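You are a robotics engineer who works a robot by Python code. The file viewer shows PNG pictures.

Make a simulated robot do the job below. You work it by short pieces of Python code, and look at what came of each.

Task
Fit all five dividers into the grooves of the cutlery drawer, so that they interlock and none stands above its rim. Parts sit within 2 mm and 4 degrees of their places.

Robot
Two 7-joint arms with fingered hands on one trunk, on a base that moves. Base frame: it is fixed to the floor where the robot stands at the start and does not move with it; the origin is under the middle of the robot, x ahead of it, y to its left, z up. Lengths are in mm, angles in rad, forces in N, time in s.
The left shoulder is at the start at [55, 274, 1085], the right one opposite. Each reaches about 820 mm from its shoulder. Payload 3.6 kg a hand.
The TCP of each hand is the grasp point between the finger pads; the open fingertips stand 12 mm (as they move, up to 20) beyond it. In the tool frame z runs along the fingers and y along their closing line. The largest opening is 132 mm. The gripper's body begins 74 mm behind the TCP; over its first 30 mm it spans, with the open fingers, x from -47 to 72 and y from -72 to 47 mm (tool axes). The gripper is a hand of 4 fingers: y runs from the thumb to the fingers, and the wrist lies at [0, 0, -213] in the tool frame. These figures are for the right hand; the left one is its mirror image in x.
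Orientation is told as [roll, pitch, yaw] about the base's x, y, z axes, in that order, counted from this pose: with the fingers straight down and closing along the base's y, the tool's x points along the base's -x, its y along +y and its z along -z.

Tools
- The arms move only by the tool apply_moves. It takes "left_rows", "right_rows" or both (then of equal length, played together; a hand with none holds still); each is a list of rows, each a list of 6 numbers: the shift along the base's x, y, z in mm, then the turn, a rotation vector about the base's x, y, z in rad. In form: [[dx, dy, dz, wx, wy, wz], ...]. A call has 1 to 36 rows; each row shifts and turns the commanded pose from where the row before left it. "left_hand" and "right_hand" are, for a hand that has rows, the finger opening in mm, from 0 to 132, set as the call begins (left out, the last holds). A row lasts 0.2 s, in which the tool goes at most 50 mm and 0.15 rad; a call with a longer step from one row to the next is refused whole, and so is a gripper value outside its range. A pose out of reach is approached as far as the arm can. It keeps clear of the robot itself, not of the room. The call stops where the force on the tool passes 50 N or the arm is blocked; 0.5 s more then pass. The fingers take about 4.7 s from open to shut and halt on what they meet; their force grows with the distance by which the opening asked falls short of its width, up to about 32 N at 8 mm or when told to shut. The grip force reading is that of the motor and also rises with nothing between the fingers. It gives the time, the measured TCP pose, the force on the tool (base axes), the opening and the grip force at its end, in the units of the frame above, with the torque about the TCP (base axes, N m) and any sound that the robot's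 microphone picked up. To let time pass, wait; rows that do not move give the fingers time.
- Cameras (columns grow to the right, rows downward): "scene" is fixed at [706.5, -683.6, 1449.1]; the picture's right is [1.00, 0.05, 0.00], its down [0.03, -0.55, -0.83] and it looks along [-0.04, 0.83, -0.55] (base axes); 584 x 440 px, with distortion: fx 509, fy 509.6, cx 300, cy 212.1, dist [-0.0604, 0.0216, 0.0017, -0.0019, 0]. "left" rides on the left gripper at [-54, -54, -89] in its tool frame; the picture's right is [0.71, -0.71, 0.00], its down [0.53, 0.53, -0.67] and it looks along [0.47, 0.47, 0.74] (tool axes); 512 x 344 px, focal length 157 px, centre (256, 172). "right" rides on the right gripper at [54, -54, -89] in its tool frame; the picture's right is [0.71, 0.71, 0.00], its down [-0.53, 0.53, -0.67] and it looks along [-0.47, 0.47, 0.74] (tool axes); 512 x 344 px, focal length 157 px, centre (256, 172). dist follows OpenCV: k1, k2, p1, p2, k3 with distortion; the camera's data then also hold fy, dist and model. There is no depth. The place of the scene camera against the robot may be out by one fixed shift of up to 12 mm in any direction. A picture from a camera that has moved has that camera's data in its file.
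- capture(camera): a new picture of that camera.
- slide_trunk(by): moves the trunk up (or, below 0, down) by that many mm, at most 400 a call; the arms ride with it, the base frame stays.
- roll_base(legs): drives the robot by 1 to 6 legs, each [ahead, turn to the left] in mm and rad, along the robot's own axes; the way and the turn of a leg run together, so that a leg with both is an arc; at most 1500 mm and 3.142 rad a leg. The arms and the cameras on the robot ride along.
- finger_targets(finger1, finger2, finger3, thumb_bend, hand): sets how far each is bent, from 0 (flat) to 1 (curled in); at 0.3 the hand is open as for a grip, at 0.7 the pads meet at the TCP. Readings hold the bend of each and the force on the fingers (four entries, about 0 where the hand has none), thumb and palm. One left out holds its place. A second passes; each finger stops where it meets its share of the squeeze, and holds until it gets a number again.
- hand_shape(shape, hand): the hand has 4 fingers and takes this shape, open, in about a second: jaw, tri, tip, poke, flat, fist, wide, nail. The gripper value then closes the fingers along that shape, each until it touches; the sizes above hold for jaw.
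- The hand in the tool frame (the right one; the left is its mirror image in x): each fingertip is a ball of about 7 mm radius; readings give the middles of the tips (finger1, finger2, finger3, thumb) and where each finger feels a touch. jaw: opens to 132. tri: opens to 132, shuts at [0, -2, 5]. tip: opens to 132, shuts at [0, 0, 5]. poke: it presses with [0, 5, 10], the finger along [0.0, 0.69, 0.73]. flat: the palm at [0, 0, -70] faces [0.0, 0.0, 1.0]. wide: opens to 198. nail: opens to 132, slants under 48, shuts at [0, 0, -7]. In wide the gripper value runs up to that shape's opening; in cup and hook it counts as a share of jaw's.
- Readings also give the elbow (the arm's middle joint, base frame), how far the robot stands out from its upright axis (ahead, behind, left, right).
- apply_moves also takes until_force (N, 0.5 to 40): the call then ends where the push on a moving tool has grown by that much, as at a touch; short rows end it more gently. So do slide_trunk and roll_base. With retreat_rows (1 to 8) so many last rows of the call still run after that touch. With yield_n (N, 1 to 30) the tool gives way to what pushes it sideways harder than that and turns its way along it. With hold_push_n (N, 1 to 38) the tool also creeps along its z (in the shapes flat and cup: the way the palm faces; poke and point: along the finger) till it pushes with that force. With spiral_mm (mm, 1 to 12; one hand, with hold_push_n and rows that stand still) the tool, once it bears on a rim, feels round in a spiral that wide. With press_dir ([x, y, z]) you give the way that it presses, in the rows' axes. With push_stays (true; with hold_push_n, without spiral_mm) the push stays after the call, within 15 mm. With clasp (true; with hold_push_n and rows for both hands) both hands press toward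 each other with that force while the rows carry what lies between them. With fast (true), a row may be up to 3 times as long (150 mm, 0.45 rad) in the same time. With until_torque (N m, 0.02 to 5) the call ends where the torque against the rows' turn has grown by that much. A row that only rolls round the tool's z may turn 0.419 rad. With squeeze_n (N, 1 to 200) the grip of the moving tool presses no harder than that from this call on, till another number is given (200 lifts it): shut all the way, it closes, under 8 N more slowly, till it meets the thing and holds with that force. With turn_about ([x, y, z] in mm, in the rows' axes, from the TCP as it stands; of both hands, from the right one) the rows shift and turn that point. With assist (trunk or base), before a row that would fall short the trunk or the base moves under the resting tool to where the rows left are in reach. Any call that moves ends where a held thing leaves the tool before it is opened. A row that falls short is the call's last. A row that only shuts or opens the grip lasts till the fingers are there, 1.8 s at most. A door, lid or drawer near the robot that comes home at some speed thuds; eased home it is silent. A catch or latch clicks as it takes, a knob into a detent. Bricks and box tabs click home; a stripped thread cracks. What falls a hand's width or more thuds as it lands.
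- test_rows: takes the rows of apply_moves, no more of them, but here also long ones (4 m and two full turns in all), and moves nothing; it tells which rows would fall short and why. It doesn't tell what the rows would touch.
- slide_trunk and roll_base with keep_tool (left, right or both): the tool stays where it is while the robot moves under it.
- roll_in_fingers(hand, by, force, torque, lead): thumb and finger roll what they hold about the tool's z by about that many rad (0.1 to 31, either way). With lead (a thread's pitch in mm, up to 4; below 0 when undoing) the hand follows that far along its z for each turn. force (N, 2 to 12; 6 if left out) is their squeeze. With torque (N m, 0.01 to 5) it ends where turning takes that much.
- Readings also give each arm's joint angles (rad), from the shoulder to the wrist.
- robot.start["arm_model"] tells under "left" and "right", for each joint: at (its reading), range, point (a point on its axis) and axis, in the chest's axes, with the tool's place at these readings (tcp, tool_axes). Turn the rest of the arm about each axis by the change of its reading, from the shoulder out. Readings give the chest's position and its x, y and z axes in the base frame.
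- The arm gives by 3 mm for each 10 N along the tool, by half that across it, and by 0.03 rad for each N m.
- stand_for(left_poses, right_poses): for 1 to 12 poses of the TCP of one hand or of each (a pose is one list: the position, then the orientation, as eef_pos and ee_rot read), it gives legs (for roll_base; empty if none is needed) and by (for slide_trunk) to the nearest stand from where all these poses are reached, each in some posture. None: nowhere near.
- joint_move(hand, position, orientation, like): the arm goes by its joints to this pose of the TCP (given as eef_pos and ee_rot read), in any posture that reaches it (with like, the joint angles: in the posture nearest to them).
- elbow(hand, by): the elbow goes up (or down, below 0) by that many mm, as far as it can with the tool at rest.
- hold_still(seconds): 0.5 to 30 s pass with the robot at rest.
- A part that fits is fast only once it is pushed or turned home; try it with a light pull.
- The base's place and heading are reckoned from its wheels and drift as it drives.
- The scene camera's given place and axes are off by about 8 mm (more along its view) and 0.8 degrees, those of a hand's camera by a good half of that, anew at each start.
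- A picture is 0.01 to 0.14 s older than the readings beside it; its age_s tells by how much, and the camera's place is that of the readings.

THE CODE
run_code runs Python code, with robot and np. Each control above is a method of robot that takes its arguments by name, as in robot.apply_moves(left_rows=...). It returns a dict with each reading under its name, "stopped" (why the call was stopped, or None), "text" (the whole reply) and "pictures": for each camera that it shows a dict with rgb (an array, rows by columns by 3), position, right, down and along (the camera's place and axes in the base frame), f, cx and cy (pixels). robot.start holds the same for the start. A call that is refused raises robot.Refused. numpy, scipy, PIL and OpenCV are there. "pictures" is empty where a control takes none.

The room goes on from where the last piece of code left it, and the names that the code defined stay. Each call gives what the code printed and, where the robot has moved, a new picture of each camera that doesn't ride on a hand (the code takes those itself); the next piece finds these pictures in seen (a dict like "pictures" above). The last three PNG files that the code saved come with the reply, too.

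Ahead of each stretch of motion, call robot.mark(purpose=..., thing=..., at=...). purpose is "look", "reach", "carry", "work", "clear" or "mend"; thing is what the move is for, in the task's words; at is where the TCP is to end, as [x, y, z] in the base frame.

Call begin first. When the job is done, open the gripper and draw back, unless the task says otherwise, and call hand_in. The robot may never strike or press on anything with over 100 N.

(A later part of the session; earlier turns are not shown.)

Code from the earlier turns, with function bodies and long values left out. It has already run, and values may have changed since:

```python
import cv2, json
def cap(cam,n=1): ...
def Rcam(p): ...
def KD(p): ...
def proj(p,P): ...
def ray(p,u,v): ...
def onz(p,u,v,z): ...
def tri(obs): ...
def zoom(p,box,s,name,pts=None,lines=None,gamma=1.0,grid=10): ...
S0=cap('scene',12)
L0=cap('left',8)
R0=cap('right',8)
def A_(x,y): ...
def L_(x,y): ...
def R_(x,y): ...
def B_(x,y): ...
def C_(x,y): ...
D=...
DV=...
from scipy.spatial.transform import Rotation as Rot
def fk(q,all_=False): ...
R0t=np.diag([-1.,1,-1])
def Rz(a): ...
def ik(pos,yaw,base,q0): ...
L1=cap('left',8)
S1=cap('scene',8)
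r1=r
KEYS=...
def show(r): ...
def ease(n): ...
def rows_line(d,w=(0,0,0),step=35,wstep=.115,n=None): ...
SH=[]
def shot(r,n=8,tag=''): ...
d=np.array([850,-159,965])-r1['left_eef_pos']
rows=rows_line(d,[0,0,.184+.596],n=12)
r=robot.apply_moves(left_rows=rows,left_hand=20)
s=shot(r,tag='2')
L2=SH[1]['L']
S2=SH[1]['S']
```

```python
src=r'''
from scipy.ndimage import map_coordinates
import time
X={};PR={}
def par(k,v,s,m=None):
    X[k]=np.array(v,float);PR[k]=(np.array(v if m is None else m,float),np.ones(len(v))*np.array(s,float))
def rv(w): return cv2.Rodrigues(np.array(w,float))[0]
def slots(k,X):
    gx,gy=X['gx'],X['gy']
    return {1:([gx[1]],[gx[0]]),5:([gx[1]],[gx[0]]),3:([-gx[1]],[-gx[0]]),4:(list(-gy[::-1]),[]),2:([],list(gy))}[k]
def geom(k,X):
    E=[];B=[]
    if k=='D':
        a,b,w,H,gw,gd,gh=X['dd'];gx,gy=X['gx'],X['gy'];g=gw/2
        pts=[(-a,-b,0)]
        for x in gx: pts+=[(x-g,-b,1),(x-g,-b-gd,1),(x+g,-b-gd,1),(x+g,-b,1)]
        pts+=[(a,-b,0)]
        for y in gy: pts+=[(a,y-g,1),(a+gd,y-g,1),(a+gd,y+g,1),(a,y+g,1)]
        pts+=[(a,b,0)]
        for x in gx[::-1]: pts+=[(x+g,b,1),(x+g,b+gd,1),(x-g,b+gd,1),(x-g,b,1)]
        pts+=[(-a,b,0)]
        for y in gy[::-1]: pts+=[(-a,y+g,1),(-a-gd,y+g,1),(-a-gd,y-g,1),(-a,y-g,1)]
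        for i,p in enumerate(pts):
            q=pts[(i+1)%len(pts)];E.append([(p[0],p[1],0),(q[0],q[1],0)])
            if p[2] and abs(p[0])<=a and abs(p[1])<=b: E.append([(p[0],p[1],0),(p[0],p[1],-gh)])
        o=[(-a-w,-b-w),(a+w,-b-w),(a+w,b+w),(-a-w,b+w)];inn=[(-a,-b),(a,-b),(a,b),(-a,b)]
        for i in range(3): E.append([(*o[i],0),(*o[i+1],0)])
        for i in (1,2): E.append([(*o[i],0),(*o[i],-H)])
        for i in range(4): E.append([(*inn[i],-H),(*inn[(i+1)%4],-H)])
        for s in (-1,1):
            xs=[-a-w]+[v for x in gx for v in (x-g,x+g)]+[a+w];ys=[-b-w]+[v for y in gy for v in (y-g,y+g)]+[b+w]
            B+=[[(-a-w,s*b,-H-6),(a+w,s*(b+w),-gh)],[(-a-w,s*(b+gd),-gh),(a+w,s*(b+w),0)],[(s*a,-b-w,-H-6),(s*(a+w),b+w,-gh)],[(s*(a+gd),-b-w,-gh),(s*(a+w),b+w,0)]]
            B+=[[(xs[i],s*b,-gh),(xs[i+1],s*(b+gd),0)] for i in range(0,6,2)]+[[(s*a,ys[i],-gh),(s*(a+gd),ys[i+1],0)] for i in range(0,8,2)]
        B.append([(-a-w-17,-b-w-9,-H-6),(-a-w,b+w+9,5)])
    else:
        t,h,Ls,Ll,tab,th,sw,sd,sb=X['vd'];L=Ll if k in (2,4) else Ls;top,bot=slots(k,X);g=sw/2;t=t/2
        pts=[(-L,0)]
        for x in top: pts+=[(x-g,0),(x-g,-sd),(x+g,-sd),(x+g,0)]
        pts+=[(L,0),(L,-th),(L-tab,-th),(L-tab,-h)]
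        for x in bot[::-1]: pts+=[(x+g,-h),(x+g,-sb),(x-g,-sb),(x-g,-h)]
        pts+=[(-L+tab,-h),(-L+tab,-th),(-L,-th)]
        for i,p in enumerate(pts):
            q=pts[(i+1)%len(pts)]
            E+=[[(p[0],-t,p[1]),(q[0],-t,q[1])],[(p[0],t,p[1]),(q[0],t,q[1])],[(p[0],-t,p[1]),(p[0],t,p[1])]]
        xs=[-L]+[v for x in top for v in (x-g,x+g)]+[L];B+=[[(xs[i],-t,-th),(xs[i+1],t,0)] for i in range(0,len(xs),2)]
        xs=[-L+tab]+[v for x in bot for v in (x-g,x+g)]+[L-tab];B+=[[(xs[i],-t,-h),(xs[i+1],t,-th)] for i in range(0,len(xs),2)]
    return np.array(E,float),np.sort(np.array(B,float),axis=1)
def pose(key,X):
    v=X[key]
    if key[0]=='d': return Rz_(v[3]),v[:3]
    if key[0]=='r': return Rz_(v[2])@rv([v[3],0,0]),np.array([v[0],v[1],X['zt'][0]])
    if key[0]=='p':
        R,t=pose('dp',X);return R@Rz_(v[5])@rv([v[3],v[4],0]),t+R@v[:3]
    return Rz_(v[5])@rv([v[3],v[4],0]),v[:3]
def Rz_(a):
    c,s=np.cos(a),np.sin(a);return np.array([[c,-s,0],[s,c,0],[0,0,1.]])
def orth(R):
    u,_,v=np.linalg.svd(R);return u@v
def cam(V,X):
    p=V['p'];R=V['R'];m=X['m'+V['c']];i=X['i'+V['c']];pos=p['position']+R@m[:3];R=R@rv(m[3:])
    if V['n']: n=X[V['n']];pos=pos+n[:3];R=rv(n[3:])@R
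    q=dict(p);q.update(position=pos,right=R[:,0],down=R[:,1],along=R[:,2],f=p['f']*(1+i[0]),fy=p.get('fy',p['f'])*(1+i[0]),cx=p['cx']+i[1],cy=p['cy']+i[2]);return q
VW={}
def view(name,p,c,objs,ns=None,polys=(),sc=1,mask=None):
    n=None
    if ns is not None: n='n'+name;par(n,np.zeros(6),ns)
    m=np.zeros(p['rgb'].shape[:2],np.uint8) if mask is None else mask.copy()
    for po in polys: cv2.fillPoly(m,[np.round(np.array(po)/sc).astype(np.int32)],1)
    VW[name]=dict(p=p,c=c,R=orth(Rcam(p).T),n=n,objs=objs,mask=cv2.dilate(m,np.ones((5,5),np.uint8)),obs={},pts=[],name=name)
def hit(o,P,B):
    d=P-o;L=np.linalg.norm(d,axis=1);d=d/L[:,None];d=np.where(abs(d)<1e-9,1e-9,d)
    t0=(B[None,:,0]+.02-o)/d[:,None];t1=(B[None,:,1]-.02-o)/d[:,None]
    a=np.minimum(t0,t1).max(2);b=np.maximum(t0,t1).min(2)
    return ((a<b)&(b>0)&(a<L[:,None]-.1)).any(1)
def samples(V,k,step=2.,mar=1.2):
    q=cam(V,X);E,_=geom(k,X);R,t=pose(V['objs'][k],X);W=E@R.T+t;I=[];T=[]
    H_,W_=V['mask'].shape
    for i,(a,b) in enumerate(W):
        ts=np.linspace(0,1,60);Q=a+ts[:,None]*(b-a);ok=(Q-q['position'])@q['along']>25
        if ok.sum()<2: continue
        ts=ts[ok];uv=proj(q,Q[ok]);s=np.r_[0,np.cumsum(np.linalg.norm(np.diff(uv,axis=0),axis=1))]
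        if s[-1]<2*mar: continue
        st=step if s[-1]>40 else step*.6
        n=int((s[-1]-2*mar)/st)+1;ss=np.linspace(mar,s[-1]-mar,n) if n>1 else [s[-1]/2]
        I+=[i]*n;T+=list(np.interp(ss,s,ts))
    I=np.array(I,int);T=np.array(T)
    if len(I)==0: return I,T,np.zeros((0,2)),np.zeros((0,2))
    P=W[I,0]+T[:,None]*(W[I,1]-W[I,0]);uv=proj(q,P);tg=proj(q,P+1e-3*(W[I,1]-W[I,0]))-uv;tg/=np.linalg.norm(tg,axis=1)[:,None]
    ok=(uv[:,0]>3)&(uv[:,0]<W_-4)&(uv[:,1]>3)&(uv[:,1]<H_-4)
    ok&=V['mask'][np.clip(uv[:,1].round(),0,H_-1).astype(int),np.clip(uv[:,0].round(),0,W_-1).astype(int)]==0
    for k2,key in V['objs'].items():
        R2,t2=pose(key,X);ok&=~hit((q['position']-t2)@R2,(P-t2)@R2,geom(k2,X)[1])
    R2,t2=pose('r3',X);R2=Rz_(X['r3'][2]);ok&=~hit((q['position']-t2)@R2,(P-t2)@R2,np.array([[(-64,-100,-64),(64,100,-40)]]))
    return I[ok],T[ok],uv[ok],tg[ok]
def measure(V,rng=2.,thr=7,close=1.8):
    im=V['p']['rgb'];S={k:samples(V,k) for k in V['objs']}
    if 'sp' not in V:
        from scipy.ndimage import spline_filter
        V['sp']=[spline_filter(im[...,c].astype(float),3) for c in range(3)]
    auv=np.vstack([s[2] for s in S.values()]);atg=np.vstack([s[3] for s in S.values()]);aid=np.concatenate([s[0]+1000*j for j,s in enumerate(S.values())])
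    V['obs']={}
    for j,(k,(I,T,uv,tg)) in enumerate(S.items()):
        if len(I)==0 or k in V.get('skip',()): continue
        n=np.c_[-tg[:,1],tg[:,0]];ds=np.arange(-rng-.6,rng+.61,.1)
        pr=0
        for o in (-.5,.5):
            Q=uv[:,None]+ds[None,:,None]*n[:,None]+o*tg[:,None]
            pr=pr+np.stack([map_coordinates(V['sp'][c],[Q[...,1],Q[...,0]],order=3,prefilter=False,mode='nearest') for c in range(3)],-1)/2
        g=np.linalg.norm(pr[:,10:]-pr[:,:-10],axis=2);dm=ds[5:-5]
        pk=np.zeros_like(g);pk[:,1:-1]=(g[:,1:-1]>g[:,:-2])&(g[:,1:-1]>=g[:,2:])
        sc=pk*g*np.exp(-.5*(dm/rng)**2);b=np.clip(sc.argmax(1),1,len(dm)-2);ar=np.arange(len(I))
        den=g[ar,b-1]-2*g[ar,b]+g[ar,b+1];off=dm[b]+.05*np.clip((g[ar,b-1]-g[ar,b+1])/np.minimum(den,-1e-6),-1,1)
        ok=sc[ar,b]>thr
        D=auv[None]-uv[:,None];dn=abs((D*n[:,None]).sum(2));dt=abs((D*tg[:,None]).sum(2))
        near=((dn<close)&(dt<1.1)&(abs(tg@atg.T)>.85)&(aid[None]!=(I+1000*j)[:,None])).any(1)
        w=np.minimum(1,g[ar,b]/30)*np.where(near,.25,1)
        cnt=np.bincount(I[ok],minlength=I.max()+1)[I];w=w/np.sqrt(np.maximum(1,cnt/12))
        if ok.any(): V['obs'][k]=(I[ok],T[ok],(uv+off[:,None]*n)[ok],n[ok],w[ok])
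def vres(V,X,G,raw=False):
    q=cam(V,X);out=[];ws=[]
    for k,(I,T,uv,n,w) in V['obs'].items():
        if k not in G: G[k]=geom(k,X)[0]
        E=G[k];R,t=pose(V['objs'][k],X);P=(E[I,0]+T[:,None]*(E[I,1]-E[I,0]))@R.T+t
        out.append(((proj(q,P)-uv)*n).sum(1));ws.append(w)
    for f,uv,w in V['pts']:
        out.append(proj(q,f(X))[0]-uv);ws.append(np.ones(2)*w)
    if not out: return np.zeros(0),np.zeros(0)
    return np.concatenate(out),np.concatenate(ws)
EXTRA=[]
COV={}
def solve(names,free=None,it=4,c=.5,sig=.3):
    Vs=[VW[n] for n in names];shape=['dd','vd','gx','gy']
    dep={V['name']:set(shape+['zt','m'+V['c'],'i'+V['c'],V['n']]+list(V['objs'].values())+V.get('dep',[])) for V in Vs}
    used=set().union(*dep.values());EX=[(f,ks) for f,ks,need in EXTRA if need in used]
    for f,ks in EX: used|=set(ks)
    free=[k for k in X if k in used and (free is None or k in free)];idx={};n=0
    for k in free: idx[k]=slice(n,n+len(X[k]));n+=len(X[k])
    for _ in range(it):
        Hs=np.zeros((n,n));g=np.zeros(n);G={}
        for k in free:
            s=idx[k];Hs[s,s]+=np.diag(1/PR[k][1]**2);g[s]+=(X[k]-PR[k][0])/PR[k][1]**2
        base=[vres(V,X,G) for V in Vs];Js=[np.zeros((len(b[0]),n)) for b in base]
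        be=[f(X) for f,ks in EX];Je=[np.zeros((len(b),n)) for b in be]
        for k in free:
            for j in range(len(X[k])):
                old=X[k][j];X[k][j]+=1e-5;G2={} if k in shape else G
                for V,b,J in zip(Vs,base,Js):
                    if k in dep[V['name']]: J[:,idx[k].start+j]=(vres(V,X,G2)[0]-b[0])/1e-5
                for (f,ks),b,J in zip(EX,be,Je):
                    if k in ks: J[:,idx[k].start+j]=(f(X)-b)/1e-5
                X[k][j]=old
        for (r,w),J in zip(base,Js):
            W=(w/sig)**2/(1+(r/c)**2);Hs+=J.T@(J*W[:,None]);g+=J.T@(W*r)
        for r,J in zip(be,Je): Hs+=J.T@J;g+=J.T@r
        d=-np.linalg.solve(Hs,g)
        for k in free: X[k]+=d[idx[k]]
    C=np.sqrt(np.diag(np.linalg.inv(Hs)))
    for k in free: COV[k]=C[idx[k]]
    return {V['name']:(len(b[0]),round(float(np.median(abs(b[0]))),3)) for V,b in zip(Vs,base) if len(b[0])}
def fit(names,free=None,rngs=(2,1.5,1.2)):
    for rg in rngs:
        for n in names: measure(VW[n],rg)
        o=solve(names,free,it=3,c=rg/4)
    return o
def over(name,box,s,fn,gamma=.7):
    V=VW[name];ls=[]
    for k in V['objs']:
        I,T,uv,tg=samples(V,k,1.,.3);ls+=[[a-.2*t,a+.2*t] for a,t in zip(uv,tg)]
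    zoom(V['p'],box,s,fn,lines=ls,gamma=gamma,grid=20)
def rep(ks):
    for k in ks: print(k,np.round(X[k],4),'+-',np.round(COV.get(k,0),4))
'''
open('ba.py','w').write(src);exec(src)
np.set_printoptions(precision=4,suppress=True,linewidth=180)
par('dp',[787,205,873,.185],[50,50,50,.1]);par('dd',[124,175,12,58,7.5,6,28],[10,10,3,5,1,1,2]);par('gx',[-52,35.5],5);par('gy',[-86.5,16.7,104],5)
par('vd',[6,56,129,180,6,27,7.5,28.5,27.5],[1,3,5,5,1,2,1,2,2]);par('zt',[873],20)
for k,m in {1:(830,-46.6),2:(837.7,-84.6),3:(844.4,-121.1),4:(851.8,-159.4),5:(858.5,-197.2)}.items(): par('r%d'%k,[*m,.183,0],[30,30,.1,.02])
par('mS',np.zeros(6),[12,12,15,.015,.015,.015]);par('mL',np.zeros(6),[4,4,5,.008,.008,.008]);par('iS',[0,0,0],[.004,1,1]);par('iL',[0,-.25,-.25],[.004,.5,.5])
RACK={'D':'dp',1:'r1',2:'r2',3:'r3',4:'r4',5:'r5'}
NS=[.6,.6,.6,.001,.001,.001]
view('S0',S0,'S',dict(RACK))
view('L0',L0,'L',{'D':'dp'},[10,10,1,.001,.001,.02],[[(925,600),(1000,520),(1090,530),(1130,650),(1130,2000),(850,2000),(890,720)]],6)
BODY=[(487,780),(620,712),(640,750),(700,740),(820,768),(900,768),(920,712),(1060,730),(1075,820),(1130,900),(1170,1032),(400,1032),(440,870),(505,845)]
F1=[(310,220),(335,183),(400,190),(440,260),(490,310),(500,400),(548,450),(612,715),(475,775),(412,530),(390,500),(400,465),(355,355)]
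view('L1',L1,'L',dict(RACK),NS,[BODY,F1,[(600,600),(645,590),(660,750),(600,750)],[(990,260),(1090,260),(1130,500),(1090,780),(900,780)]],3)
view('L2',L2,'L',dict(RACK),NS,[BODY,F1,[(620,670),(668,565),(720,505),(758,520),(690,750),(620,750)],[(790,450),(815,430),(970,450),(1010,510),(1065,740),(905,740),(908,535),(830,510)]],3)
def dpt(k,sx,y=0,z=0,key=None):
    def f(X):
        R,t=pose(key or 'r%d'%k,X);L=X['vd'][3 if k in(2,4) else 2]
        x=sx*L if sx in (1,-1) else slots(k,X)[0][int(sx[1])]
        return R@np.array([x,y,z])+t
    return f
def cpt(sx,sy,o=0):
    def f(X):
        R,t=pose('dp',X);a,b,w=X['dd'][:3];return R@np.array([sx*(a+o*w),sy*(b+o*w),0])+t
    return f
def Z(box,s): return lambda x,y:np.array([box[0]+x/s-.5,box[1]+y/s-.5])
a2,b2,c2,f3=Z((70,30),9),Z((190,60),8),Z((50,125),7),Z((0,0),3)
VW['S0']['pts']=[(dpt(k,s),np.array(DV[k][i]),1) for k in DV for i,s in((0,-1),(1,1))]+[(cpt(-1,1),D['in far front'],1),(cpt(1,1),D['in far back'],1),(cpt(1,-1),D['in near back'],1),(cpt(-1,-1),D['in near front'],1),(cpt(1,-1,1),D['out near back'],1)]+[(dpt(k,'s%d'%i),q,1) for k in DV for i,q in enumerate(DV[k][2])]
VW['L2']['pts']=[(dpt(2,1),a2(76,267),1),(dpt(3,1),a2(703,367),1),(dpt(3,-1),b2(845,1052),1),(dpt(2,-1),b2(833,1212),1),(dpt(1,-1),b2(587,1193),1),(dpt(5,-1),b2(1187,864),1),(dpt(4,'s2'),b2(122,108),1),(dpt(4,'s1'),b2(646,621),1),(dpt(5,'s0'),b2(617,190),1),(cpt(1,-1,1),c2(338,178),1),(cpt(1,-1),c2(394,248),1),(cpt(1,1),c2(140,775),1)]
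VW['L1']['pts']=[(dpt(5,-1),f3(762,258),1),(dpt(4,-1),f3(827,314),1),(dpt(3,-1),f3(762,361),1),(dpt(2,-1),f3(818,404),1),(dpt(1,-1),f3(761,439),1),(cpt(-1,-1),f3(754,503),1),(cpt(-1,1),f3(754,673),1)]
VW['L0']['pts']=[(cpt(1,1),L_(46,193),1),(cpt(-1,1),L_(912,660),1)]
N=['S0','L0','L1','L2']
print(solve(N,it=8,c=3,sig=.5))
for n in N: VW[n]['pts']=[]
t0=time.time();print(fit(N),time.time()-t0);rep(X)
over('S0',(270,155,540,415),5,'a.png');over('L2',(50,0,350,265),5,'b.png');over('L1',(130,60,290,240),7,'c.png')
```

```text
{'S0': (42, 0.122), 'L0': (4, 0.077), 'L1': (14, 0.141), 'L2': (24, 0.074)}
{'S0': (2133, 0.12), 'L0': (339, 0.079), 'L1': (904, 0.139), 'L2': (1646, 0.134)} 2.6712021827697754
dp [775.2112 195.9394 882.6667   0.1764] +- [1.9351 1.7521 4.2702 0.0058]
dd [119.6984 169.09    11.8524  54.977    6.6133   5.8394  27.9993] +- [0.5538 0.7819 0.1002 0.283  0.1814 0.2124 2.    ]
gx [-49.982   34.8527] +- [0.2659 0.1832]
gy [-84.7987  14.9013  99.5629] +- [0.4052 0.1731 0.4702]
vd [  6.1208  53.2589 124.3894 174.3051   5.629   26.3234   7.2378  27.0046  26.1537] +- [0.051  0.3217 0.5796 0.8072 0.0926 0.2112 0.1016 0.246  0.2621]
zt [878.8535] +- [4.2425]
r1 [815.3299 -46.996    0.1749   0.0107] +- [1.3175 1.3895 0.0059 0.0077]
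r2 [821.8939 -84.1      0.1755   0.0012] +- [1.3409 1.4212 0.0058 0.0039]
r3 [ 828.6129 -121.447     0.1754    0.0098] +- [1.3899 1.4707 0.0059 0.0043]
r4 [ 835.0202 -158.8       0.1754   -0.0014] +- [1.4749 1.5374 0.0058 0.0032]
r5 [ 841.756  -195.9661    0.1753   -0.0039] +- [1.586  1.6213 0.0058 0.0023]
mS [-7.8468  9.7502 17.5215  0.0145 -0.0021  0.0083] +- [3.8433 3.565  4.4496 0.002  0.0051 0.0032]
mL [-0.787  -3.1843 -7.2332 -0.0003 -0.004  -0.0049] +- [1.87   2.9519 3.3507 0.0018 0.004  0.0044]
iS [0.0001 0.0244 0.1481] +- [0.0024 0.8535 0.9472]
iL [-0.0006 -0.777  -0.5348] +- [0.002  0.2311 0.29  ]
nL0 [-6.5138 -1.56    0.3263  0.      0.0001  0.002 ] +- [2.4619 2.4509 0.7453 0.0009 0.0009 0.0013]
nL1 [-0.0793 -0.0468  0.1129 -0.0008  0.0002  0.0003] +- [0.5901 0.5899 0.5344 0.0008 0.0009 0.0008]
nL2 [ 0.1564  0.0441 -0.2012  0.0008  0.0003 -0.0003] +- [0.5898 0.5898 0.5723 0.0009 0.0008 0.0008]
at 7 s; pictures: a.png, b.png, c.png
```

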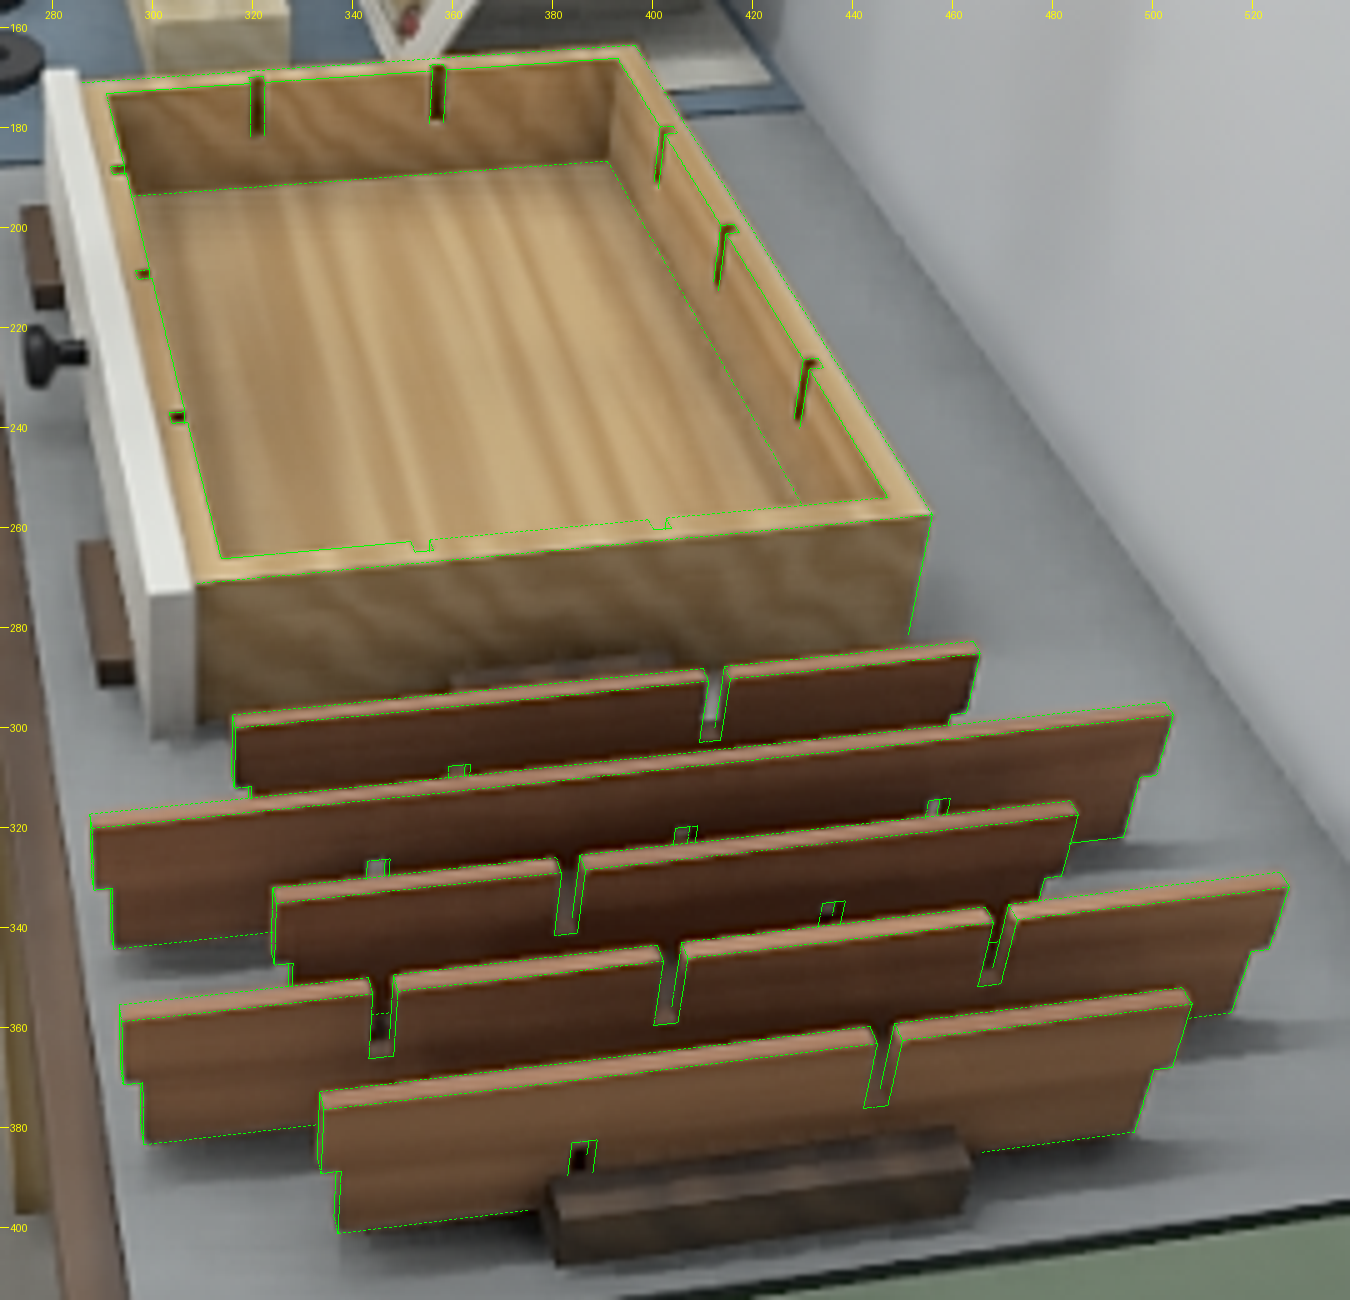

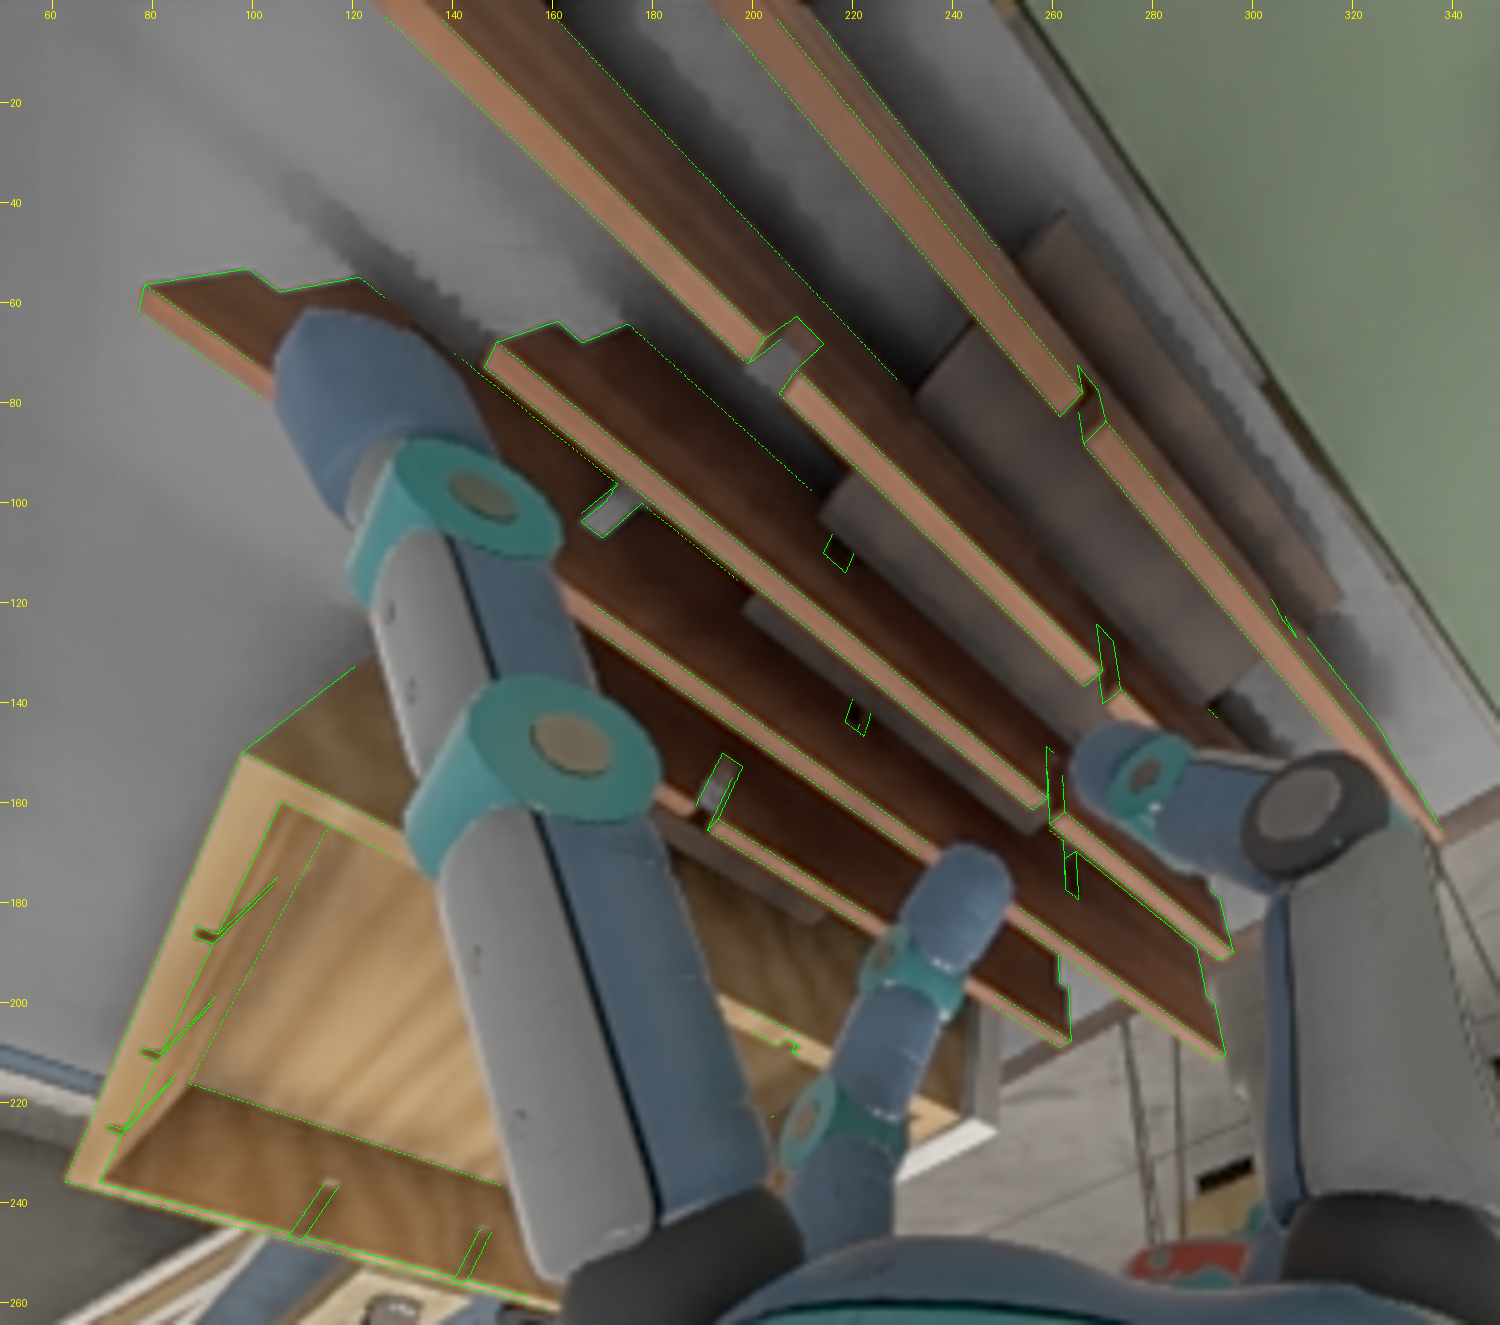

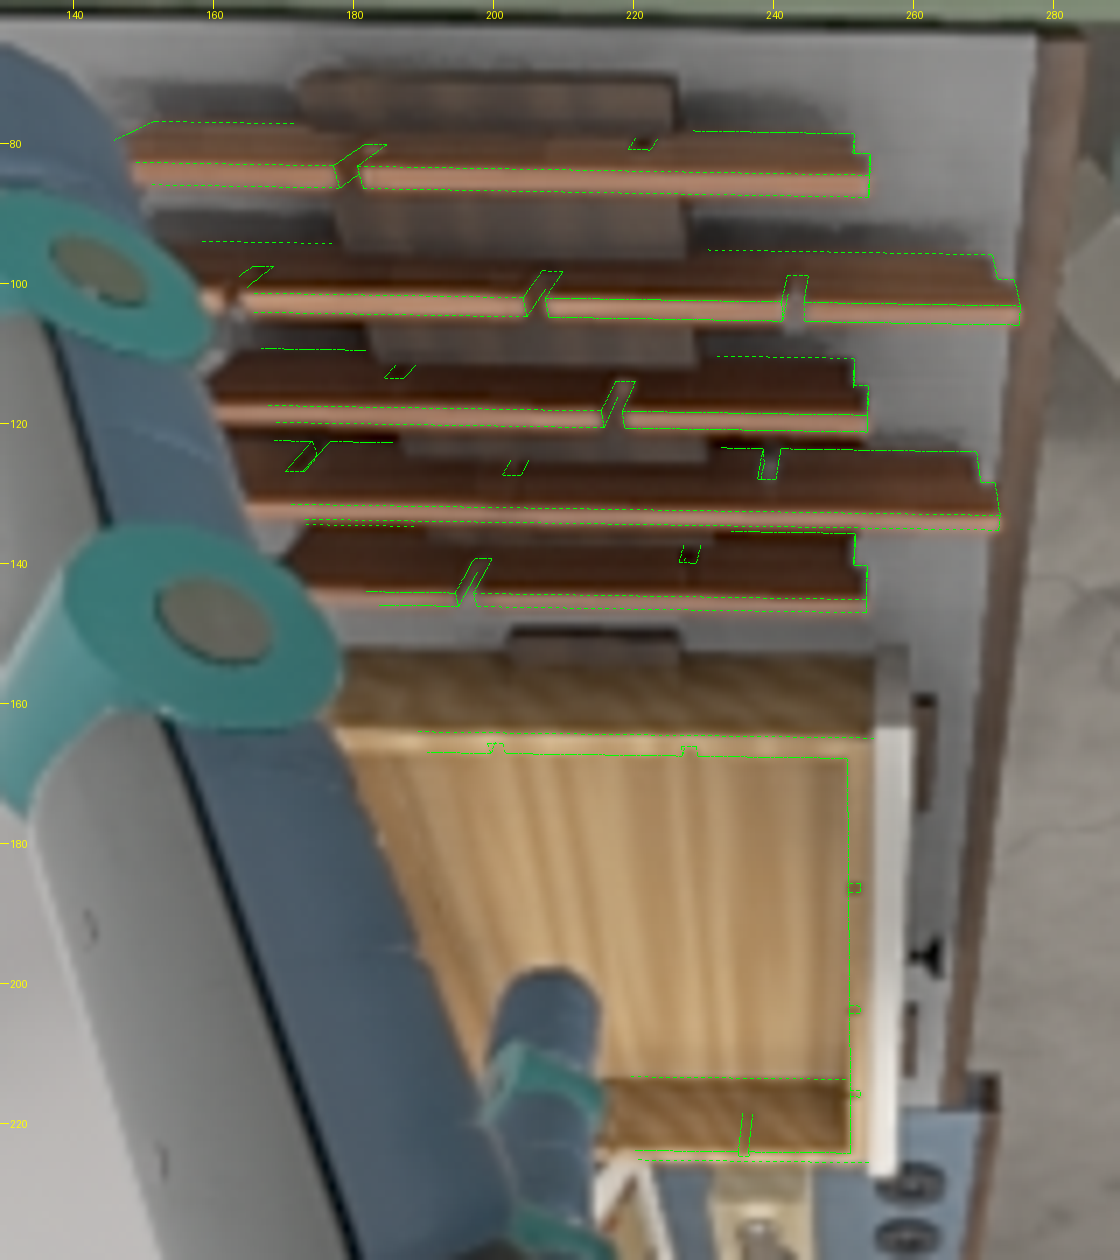

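```python
CT=np.array([-54,-54,-89.]);_a=np.array([.4733,.4733,.743]);_a/=np.linalg.norm(_a);_r=np.array([1,-1,0])/2**.5
CR=np.c_[_r,np.cross(_a,_r),_a]
def tool_cam(p):
    R=orth(Rcam(p).T)@CR.T;return R,p['position']-R@CT
def tool_eef(r): return Rot.from_euler('xyz',r['left_ee_rot']).as_matrix()@R0t,np.array(r['left_eef_pos'])
def tool_fk(r):
    P,A=fk(r['left_joint angles']);C=orth(np.array(r['chest axes']).T);return C@orth(A),C@P+[244.5,-58.7,1057.3]
def eul(R): return Rot.from_matrix(R@R0t).as_euler('xyz')
for s in [dict(r=robot.start,L=L0)]+SH:
    for R,t in (tool_cam(s['L']),tool_eef(s['r']),tool_fk(s['r'])): print(t,eul(R))
    print()
def circ(q,C,rad=7):
    d=C-q['position'];L=np.linalg.norm(d);d/=L;u=np.cross(d,[.3,.5,.1]);u/=np.linalg.norm(u);v=np.cross(d,u);a=np.linspace(0,2*np.pi,40)
    return proj(q,C+rad/np.sqrt(1-(rad/L)**2)*(np.cos(a)[:,None]*u+np.sin(a)[:,None]*v))
def tips(s):
    R,t=tool_cam(s['L']);t=(t+s['r']['left_eef_pos'])/2;return np.array(s['r']['left_fingertips'])@R.T+t
qS=cam(VW['S0'],X)
zoom(S2,(345,260,510,330),9,'a.png',lines=[circ(qS,c) for c in tips(SH[1])],gamma=.7)
zoom(S1,(250,150,440,255),8,'b.png',lines=[circ(qS,c) for c in tips(SH[0])],gamma=.7)
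zoom(L2,(95,50,300,200),7,'c.png',lines=[circ(cam(VW['L2'],X),c) for c in tips(SH[1])],gamma=.7)
```

```text
[ 499.5501  128.9089 1159.1145] [-0.0007 -0.0009 -0.0013]
[ 498.2  125.9 1159.6] [0.    0.002 0.   ]
[ 726.4191   68.1895 1160.101 ] [ 0.0002  0.0017 -0.0009]

[ 714.3648 -224.6926 1159.4822] [ 0.0007  0.0008 -0.5969]
[ 715.9 -224.9 1159. ] [-0.002  0.001 -0.596]
[ 714.1707 -224.9492 1160.9505] [-0.0003  0.0013 -0.5965]

[ 845.9416 -158.1495  967.0065] [0.0004 0.0015 0.1851]
[ 847.3 -159.5  966.3] [0.    0.003 0.183]
[ 847.6814 -158.5912  967.2518] [0.     0.0022 0.1856]
at 7 s; pictures: a.png, b.png, c.png
```

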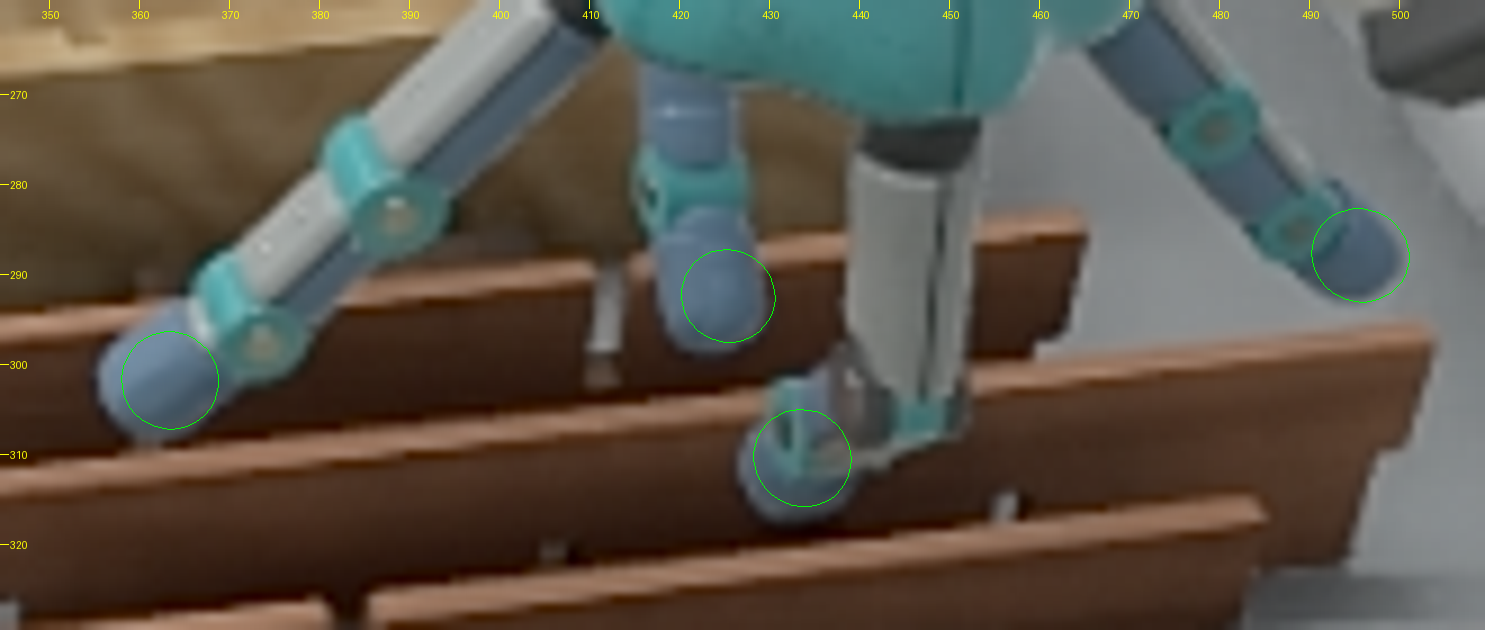

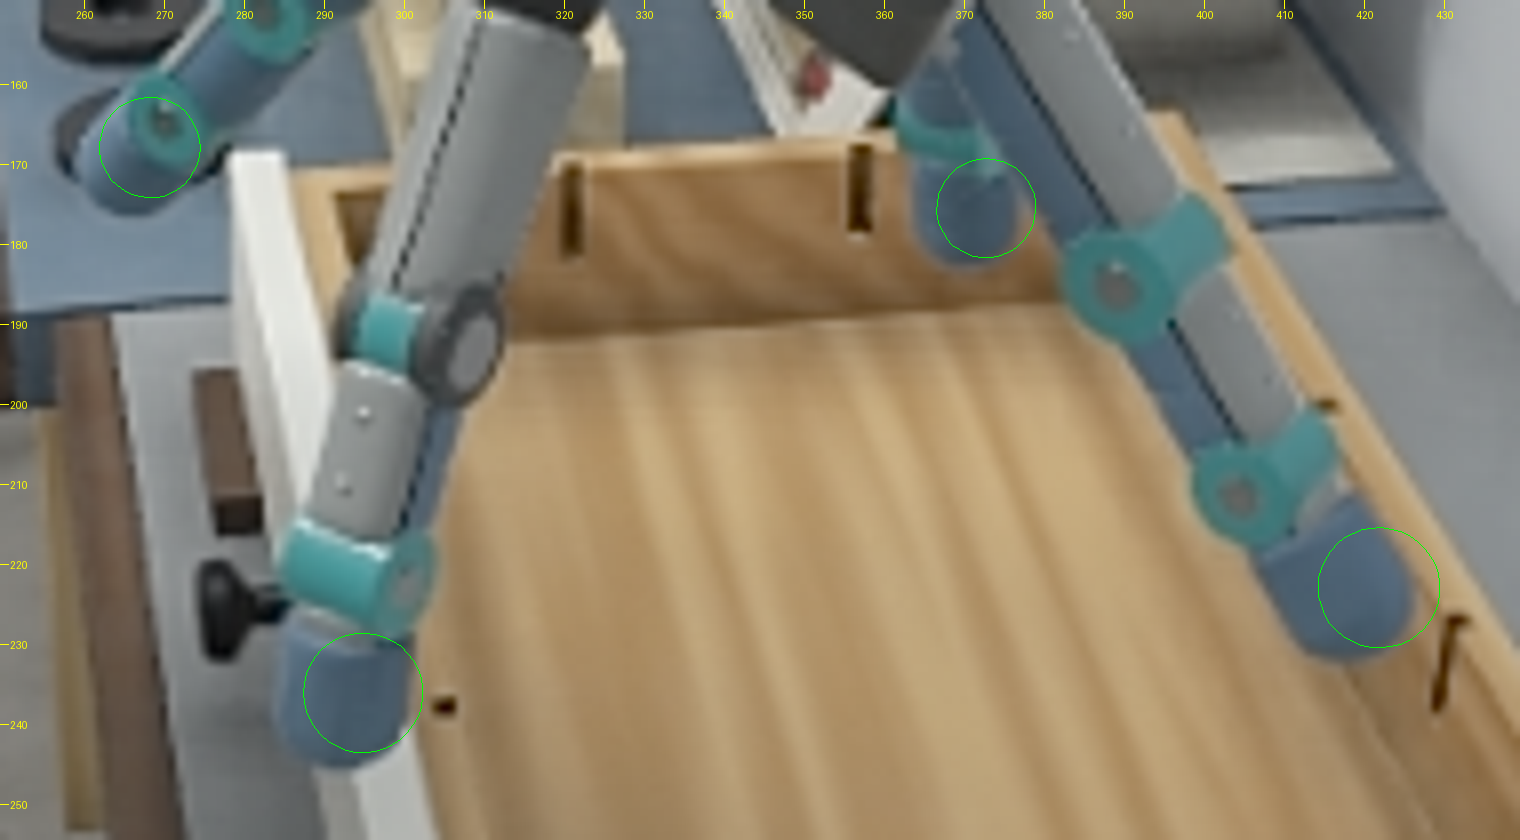

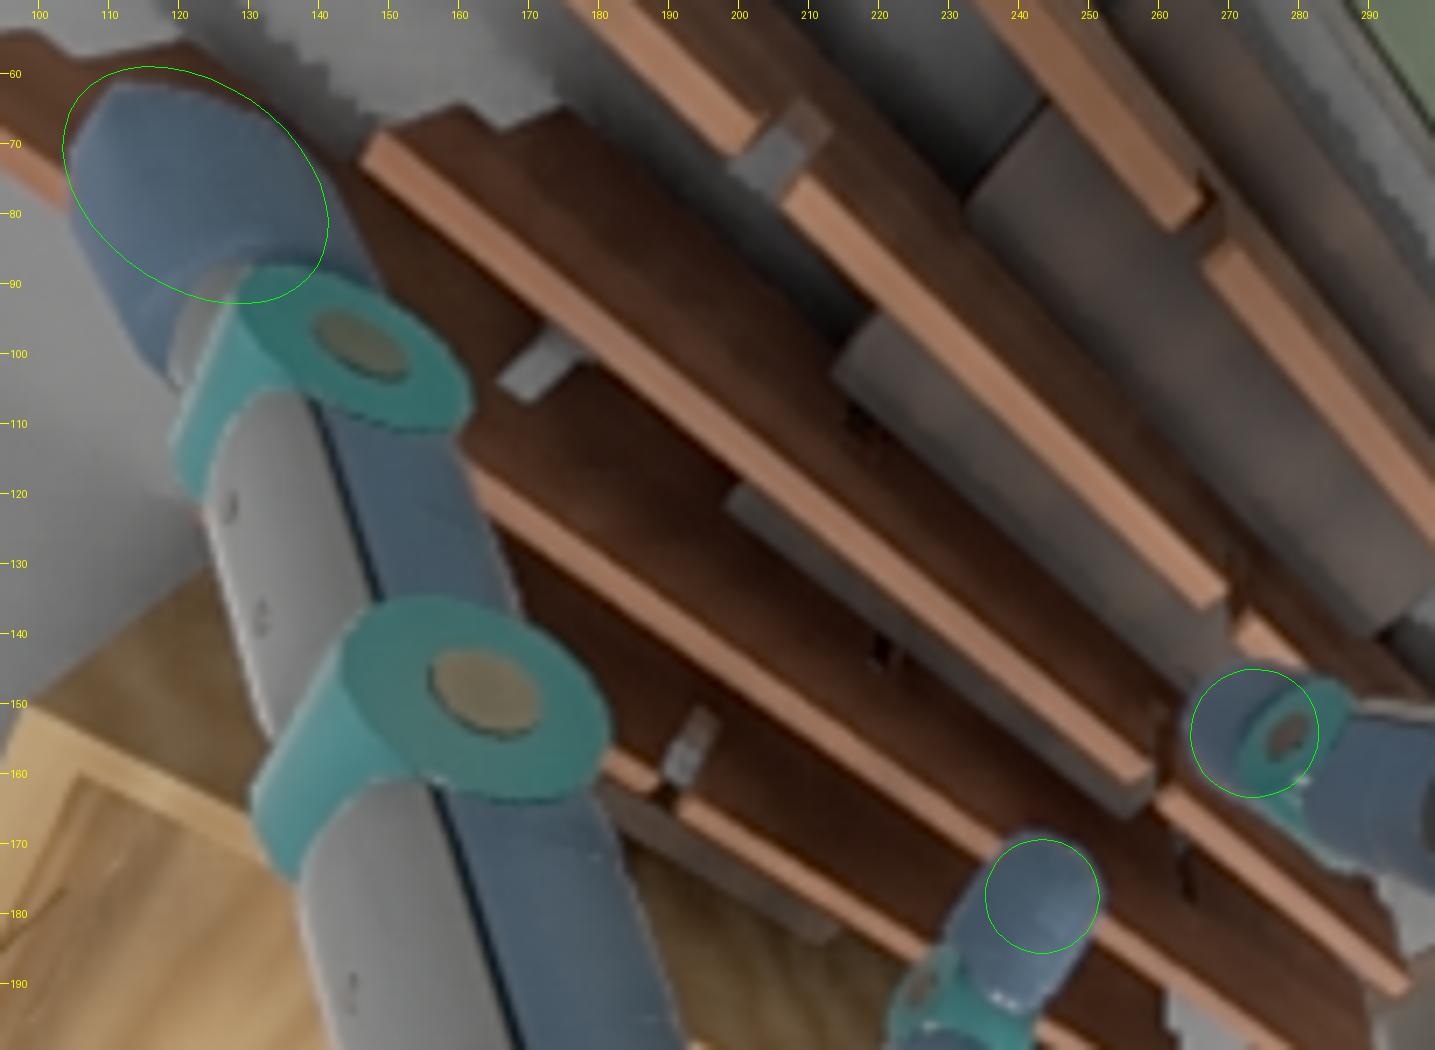

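```python
def nominal(s):
    Ts=[tool_cam(s['L']),tool_eef(s['r']),tool_fk(s['r'])]
    R=Rot.from_matrix([T[0] for T in Ts]).mean([.35,.3,.35]).as_matrix();t=np.average([T[1] for T in Ts],0,[.3,.3,.4])
    s['T']=(R,t);C=R@CR;p=dict(s['L']);p.update(position=t+R@CT,right=C[:,0],down=C[:,1],along=C[:,2]);return p
def toolpose(s,X):
    n=X['nL'+s['tag']];R,t=s['T'];c=t+R@CT+n[:3];R=rv(n[3:])@R;return R,c-R@CT
for s in SH:
    V=VW['L'+s['tag']];V['p']=nominal(s);V['R']=orth(Rcam(V['p']).T)
def tipf(s,v):
    def f(X):
        R,t=toolpose(s,X);return R@np.array(v)+t
    return f
z1,z2,z3=Z((345,260),9),Z((250,150),8),Z((95,50),7)
VW['S0']['pts']=[(tipf(SH[1],v),q,.5) for v,q in [((93,0,-6.5),z1(153,388)),((0,17.2,5.3),z1(712,303)),((0,-17.2,5.3),z1(790,471)),((-93,0,-6.5),z1(1353,250))]]+[(tipf(SH[0],v),q,.4) for v,q in [((93,0,-6.5),z2(130,163)),((0,73,5.3),z2(967,214)),((0,-73,5.3),z2(341,706)),((-93,0,-6.5),z2(1347,597))]]
VW['S0']['dep']=['nL1','nL2']
VW['L2']['pts']=[(tipf(SH[1],v),q,w) for v,q,w in [((0,17.2,5.3),z3(1041,893),.4),((0,-17.2,5.3),z3(1250,730),.4),((-93,0,-6.5),z3(205,195),.15)]]
PR['iL']=(np.array([0,-.5,-.5]),np.array([.003,.5,.5]))
print(fit(N,rngs=(1.2,1.2)));rep(X)
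print(vres(VW['S0'],X,{})[0][-16:],vres(VW['L2'],X,{})[0][-6:])
R,t=toolpose(SH[1],X);print(t,eul(R))
q=cam(VW['L2'],X)
def ontool(q,uv,R,t,ax,val):
    o=(q['position']-t)@R;d=ray(q,*uv)@R;return o+d*(val-o[ax])/d[ax]
for nm,uv in [('thumb dip',b2(712,763)),('thumb pip',b2(957,805)),('f2 dip',b2(293,1048)),('f2 pip',c2(1128,698))]: print(nm,ontool(q,uv,R,t,0,-8))
```

```text
{'S0': (2147, 0.117), 'L0': (341, 0.077), 'L1': (926, 0.139), 'L2': (1645, 0.129)}
dp [777.2162 196.242  884.1126   0.174 ] +- [1.632  1.5763 1.1123 0.0043]
dd [119.9735 169.3437  11.8775  55.068    6.6014   5.8487  28.0002] +- [0.4424 0.6197 0.0942 0.2542 0.1801 0.2123 2.    ]
gx [-50.0377  34.9063] +- [0.2253 0.1546]
gy [-84.8112  14.9162  99.8382] +- [0.3261 0.1656 0.3757]
vd [  6.1407  53.4002 124.6442 174.6387   5.6163  26.4105   7.4457  27.1097  26.2423] +- [0.0478 0.2855 0.4567 0.6349 0.0917 0.2023 0.1034 0.2288 0.2517]
zt [880.2966] +- [1.0177]
r1 [816.8396 -47.1543   0.1723   0.0129] +- [0.8013 0.8735 0.0044 0.0075]
r2 [823.3378 -84.3562   0.1728   0.0016] +- [0.7267 0.8137 0.0043 0.0038]
r3 [ 829.9954 -121.7696    0.1728    0.0097] +- [0.6761 0.7652 0.0043 0.0043]
r4 [ 836.3013 -159.2033    0.1729   -0.001 ] +- [0.6669 0.7393 0.0043 0.0032]
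r5 [ 842.8962 -196.4694    0.1728   -0.0036] +- [0.6939 0.7396 0.0043 0.0022]
mS [-8.4709  7.9509 15.6162  0.0143  0.0004  0.0095] +- [2.359  0.8543 2.7701 0.002  0.0039 0.0024]
mL [-1.0564 -2.2803 -8.9515 -0.0003 -0.006  -0.0035] +- [0.6597 0.4609 0.9161 0.0017 0.003  0.0032]
iS [-0.0006  0.129   0.106 ] +- [0.0024 0.8491 0.9436]
iL [-0.     -0.8329 -0.5896] +- [0.0018 0.2219 0.2663]
nL0 [-5.7631 -0.9554  0.349  -0.      0.0001  0.0016] +- [1.9219 1.8159 0.7336 0.0009 0.0009 0.0013]
nL1 [-0.0001  0.0122  0.0606 -0.0007  0.0001 -0.0001] +- [0.5453 0.5259 0.5043 0.0008 0.0009 0.0008]
nL2 [ 0.0731 -0.0163 -0.164   0.0008  0.0002  0.0002] +- [0.5462 0.527  0.5321 0.0008 0.0008 0.0008]
[ 1.2531 -0.2344  1.0784 -0.0685  1.2848 -1.4476 -0.0676  0.5173  1.5018 -0.3036  1.2512  0.6658  2.1416 -0.4217  2.1225  0.218 ] [ 0.2648 -0.1523  0.1347  0.7039  1.8579  2.4535]
[ 847.0889 -158.692   966.7765] [0.0009 0.0023 0.1848]
thumb dip [ -8.     -26.7229 -12.2395]
thumb pip [ -8.     -43.3971 -32.7671]
f2 dip [-8.     28.4152 -8.537 ]
f2 pip [ -8.      41.1943 -33.7751]
at 7 s; pictures: none, as the robot has not moved
```

```python
robot.mark(purpose='reach',thing='long divider with slots on top',at=[836.3,-159.2,880])
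R,t=toolpose(SH[1],X)
r=robot.apply_moves(left_rows=rows_line(np.array([836.3,-159.2,886])-t,[0,-.002,-.012],n=5));show(r)
r=robot.apply_moves(left_rows=[[0,0,-1,0,0,0]]*8,until_force=3);show(r)
s=shot(r,tag='3')
for R,t in (tool_cam(s['L']),tool_eef(s['r']),tool_fk(s['r'])): print(t,eul(R))
zoom(s['L'],(0,0,512,344),3,'a.png',grid=20,gamma=.7)
zoom(s['S'],(280,220,540,420),5,'b.png',grid=20,gamma=.7)
```

```text
time_s 8.6; stopped None; left_eef_pos [838.1, -158.5, 886.3]; left_ee_rot [0.0, 0.002, 0.176]; left_wrist_force [0.2, -0.2, 0.6]; left_wrist_torque [-0.04, 0.0, 0.0]; left_width 20.4; left_gripper_force 0.1; left_bend [0.08, 0.64, 0.08, 0.64]; left_finger forces [0.0, 0.0, 0.0, 0.0, 0.0, 0.0]; left_fingertips [[-92.8, -0.2, -5.6], [0.2, 17.0, 4.8], [92.8, -0.3, -6.7], [0.7, -17.0, 6.3]]; left_joint angles [1.733, 0.923, -1.63, 1.335, -1.267, 1.386, -0.087]; chest position [243.2, -58.5, 1056.2]; left joints allow a turn about the tool's z of [2.793, -3.142]; 
time_s 10.7; stopped None; left_eef_pos [838.5, -160.3, 877.5]; left_ee_rot [0.0, 0.004, 0.176]; left_wrist_force [-0.2, -0.5, 0.9]; left_wrist_torque [-0.02, 0.13, -0.01]; left_width 20.4; left_gripper_force 0.1; left_bend [0.06, 0.64, 0.08, 0.64]; left_finger forces [0.1, 0.1, 1.4, 0.0, 0.0, 0.1]; left_fingertips [[-94.9, -0.8, -8.6], [0.2, 17.0, 4.8], [93.2, -0.2, -6.7], [0.7, -17.0, 6.3]]; left_joint angles [1.721, 0.92, -1.632, 1.333, -1.274, 1.374, -0.087]; chest position [243.1, -58.6, 1056.2]; left_touch [None, None, [93.3, 0.1, -1.2], None]; left joints allow a turn about the tool's z of [2.793, -3.142]; 
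[ 837.2341 -157.8324  878.8665] [-0.001   0.0059  0.177 ]
[ 838.5 -160.3  877.5] [-0.     0.004  0.176]
[ 837.3898 -159.1728  881.3345] [-0.0008  0.0036  0.1774]
at 11 s; pictures: scene, a.png, b.png
```

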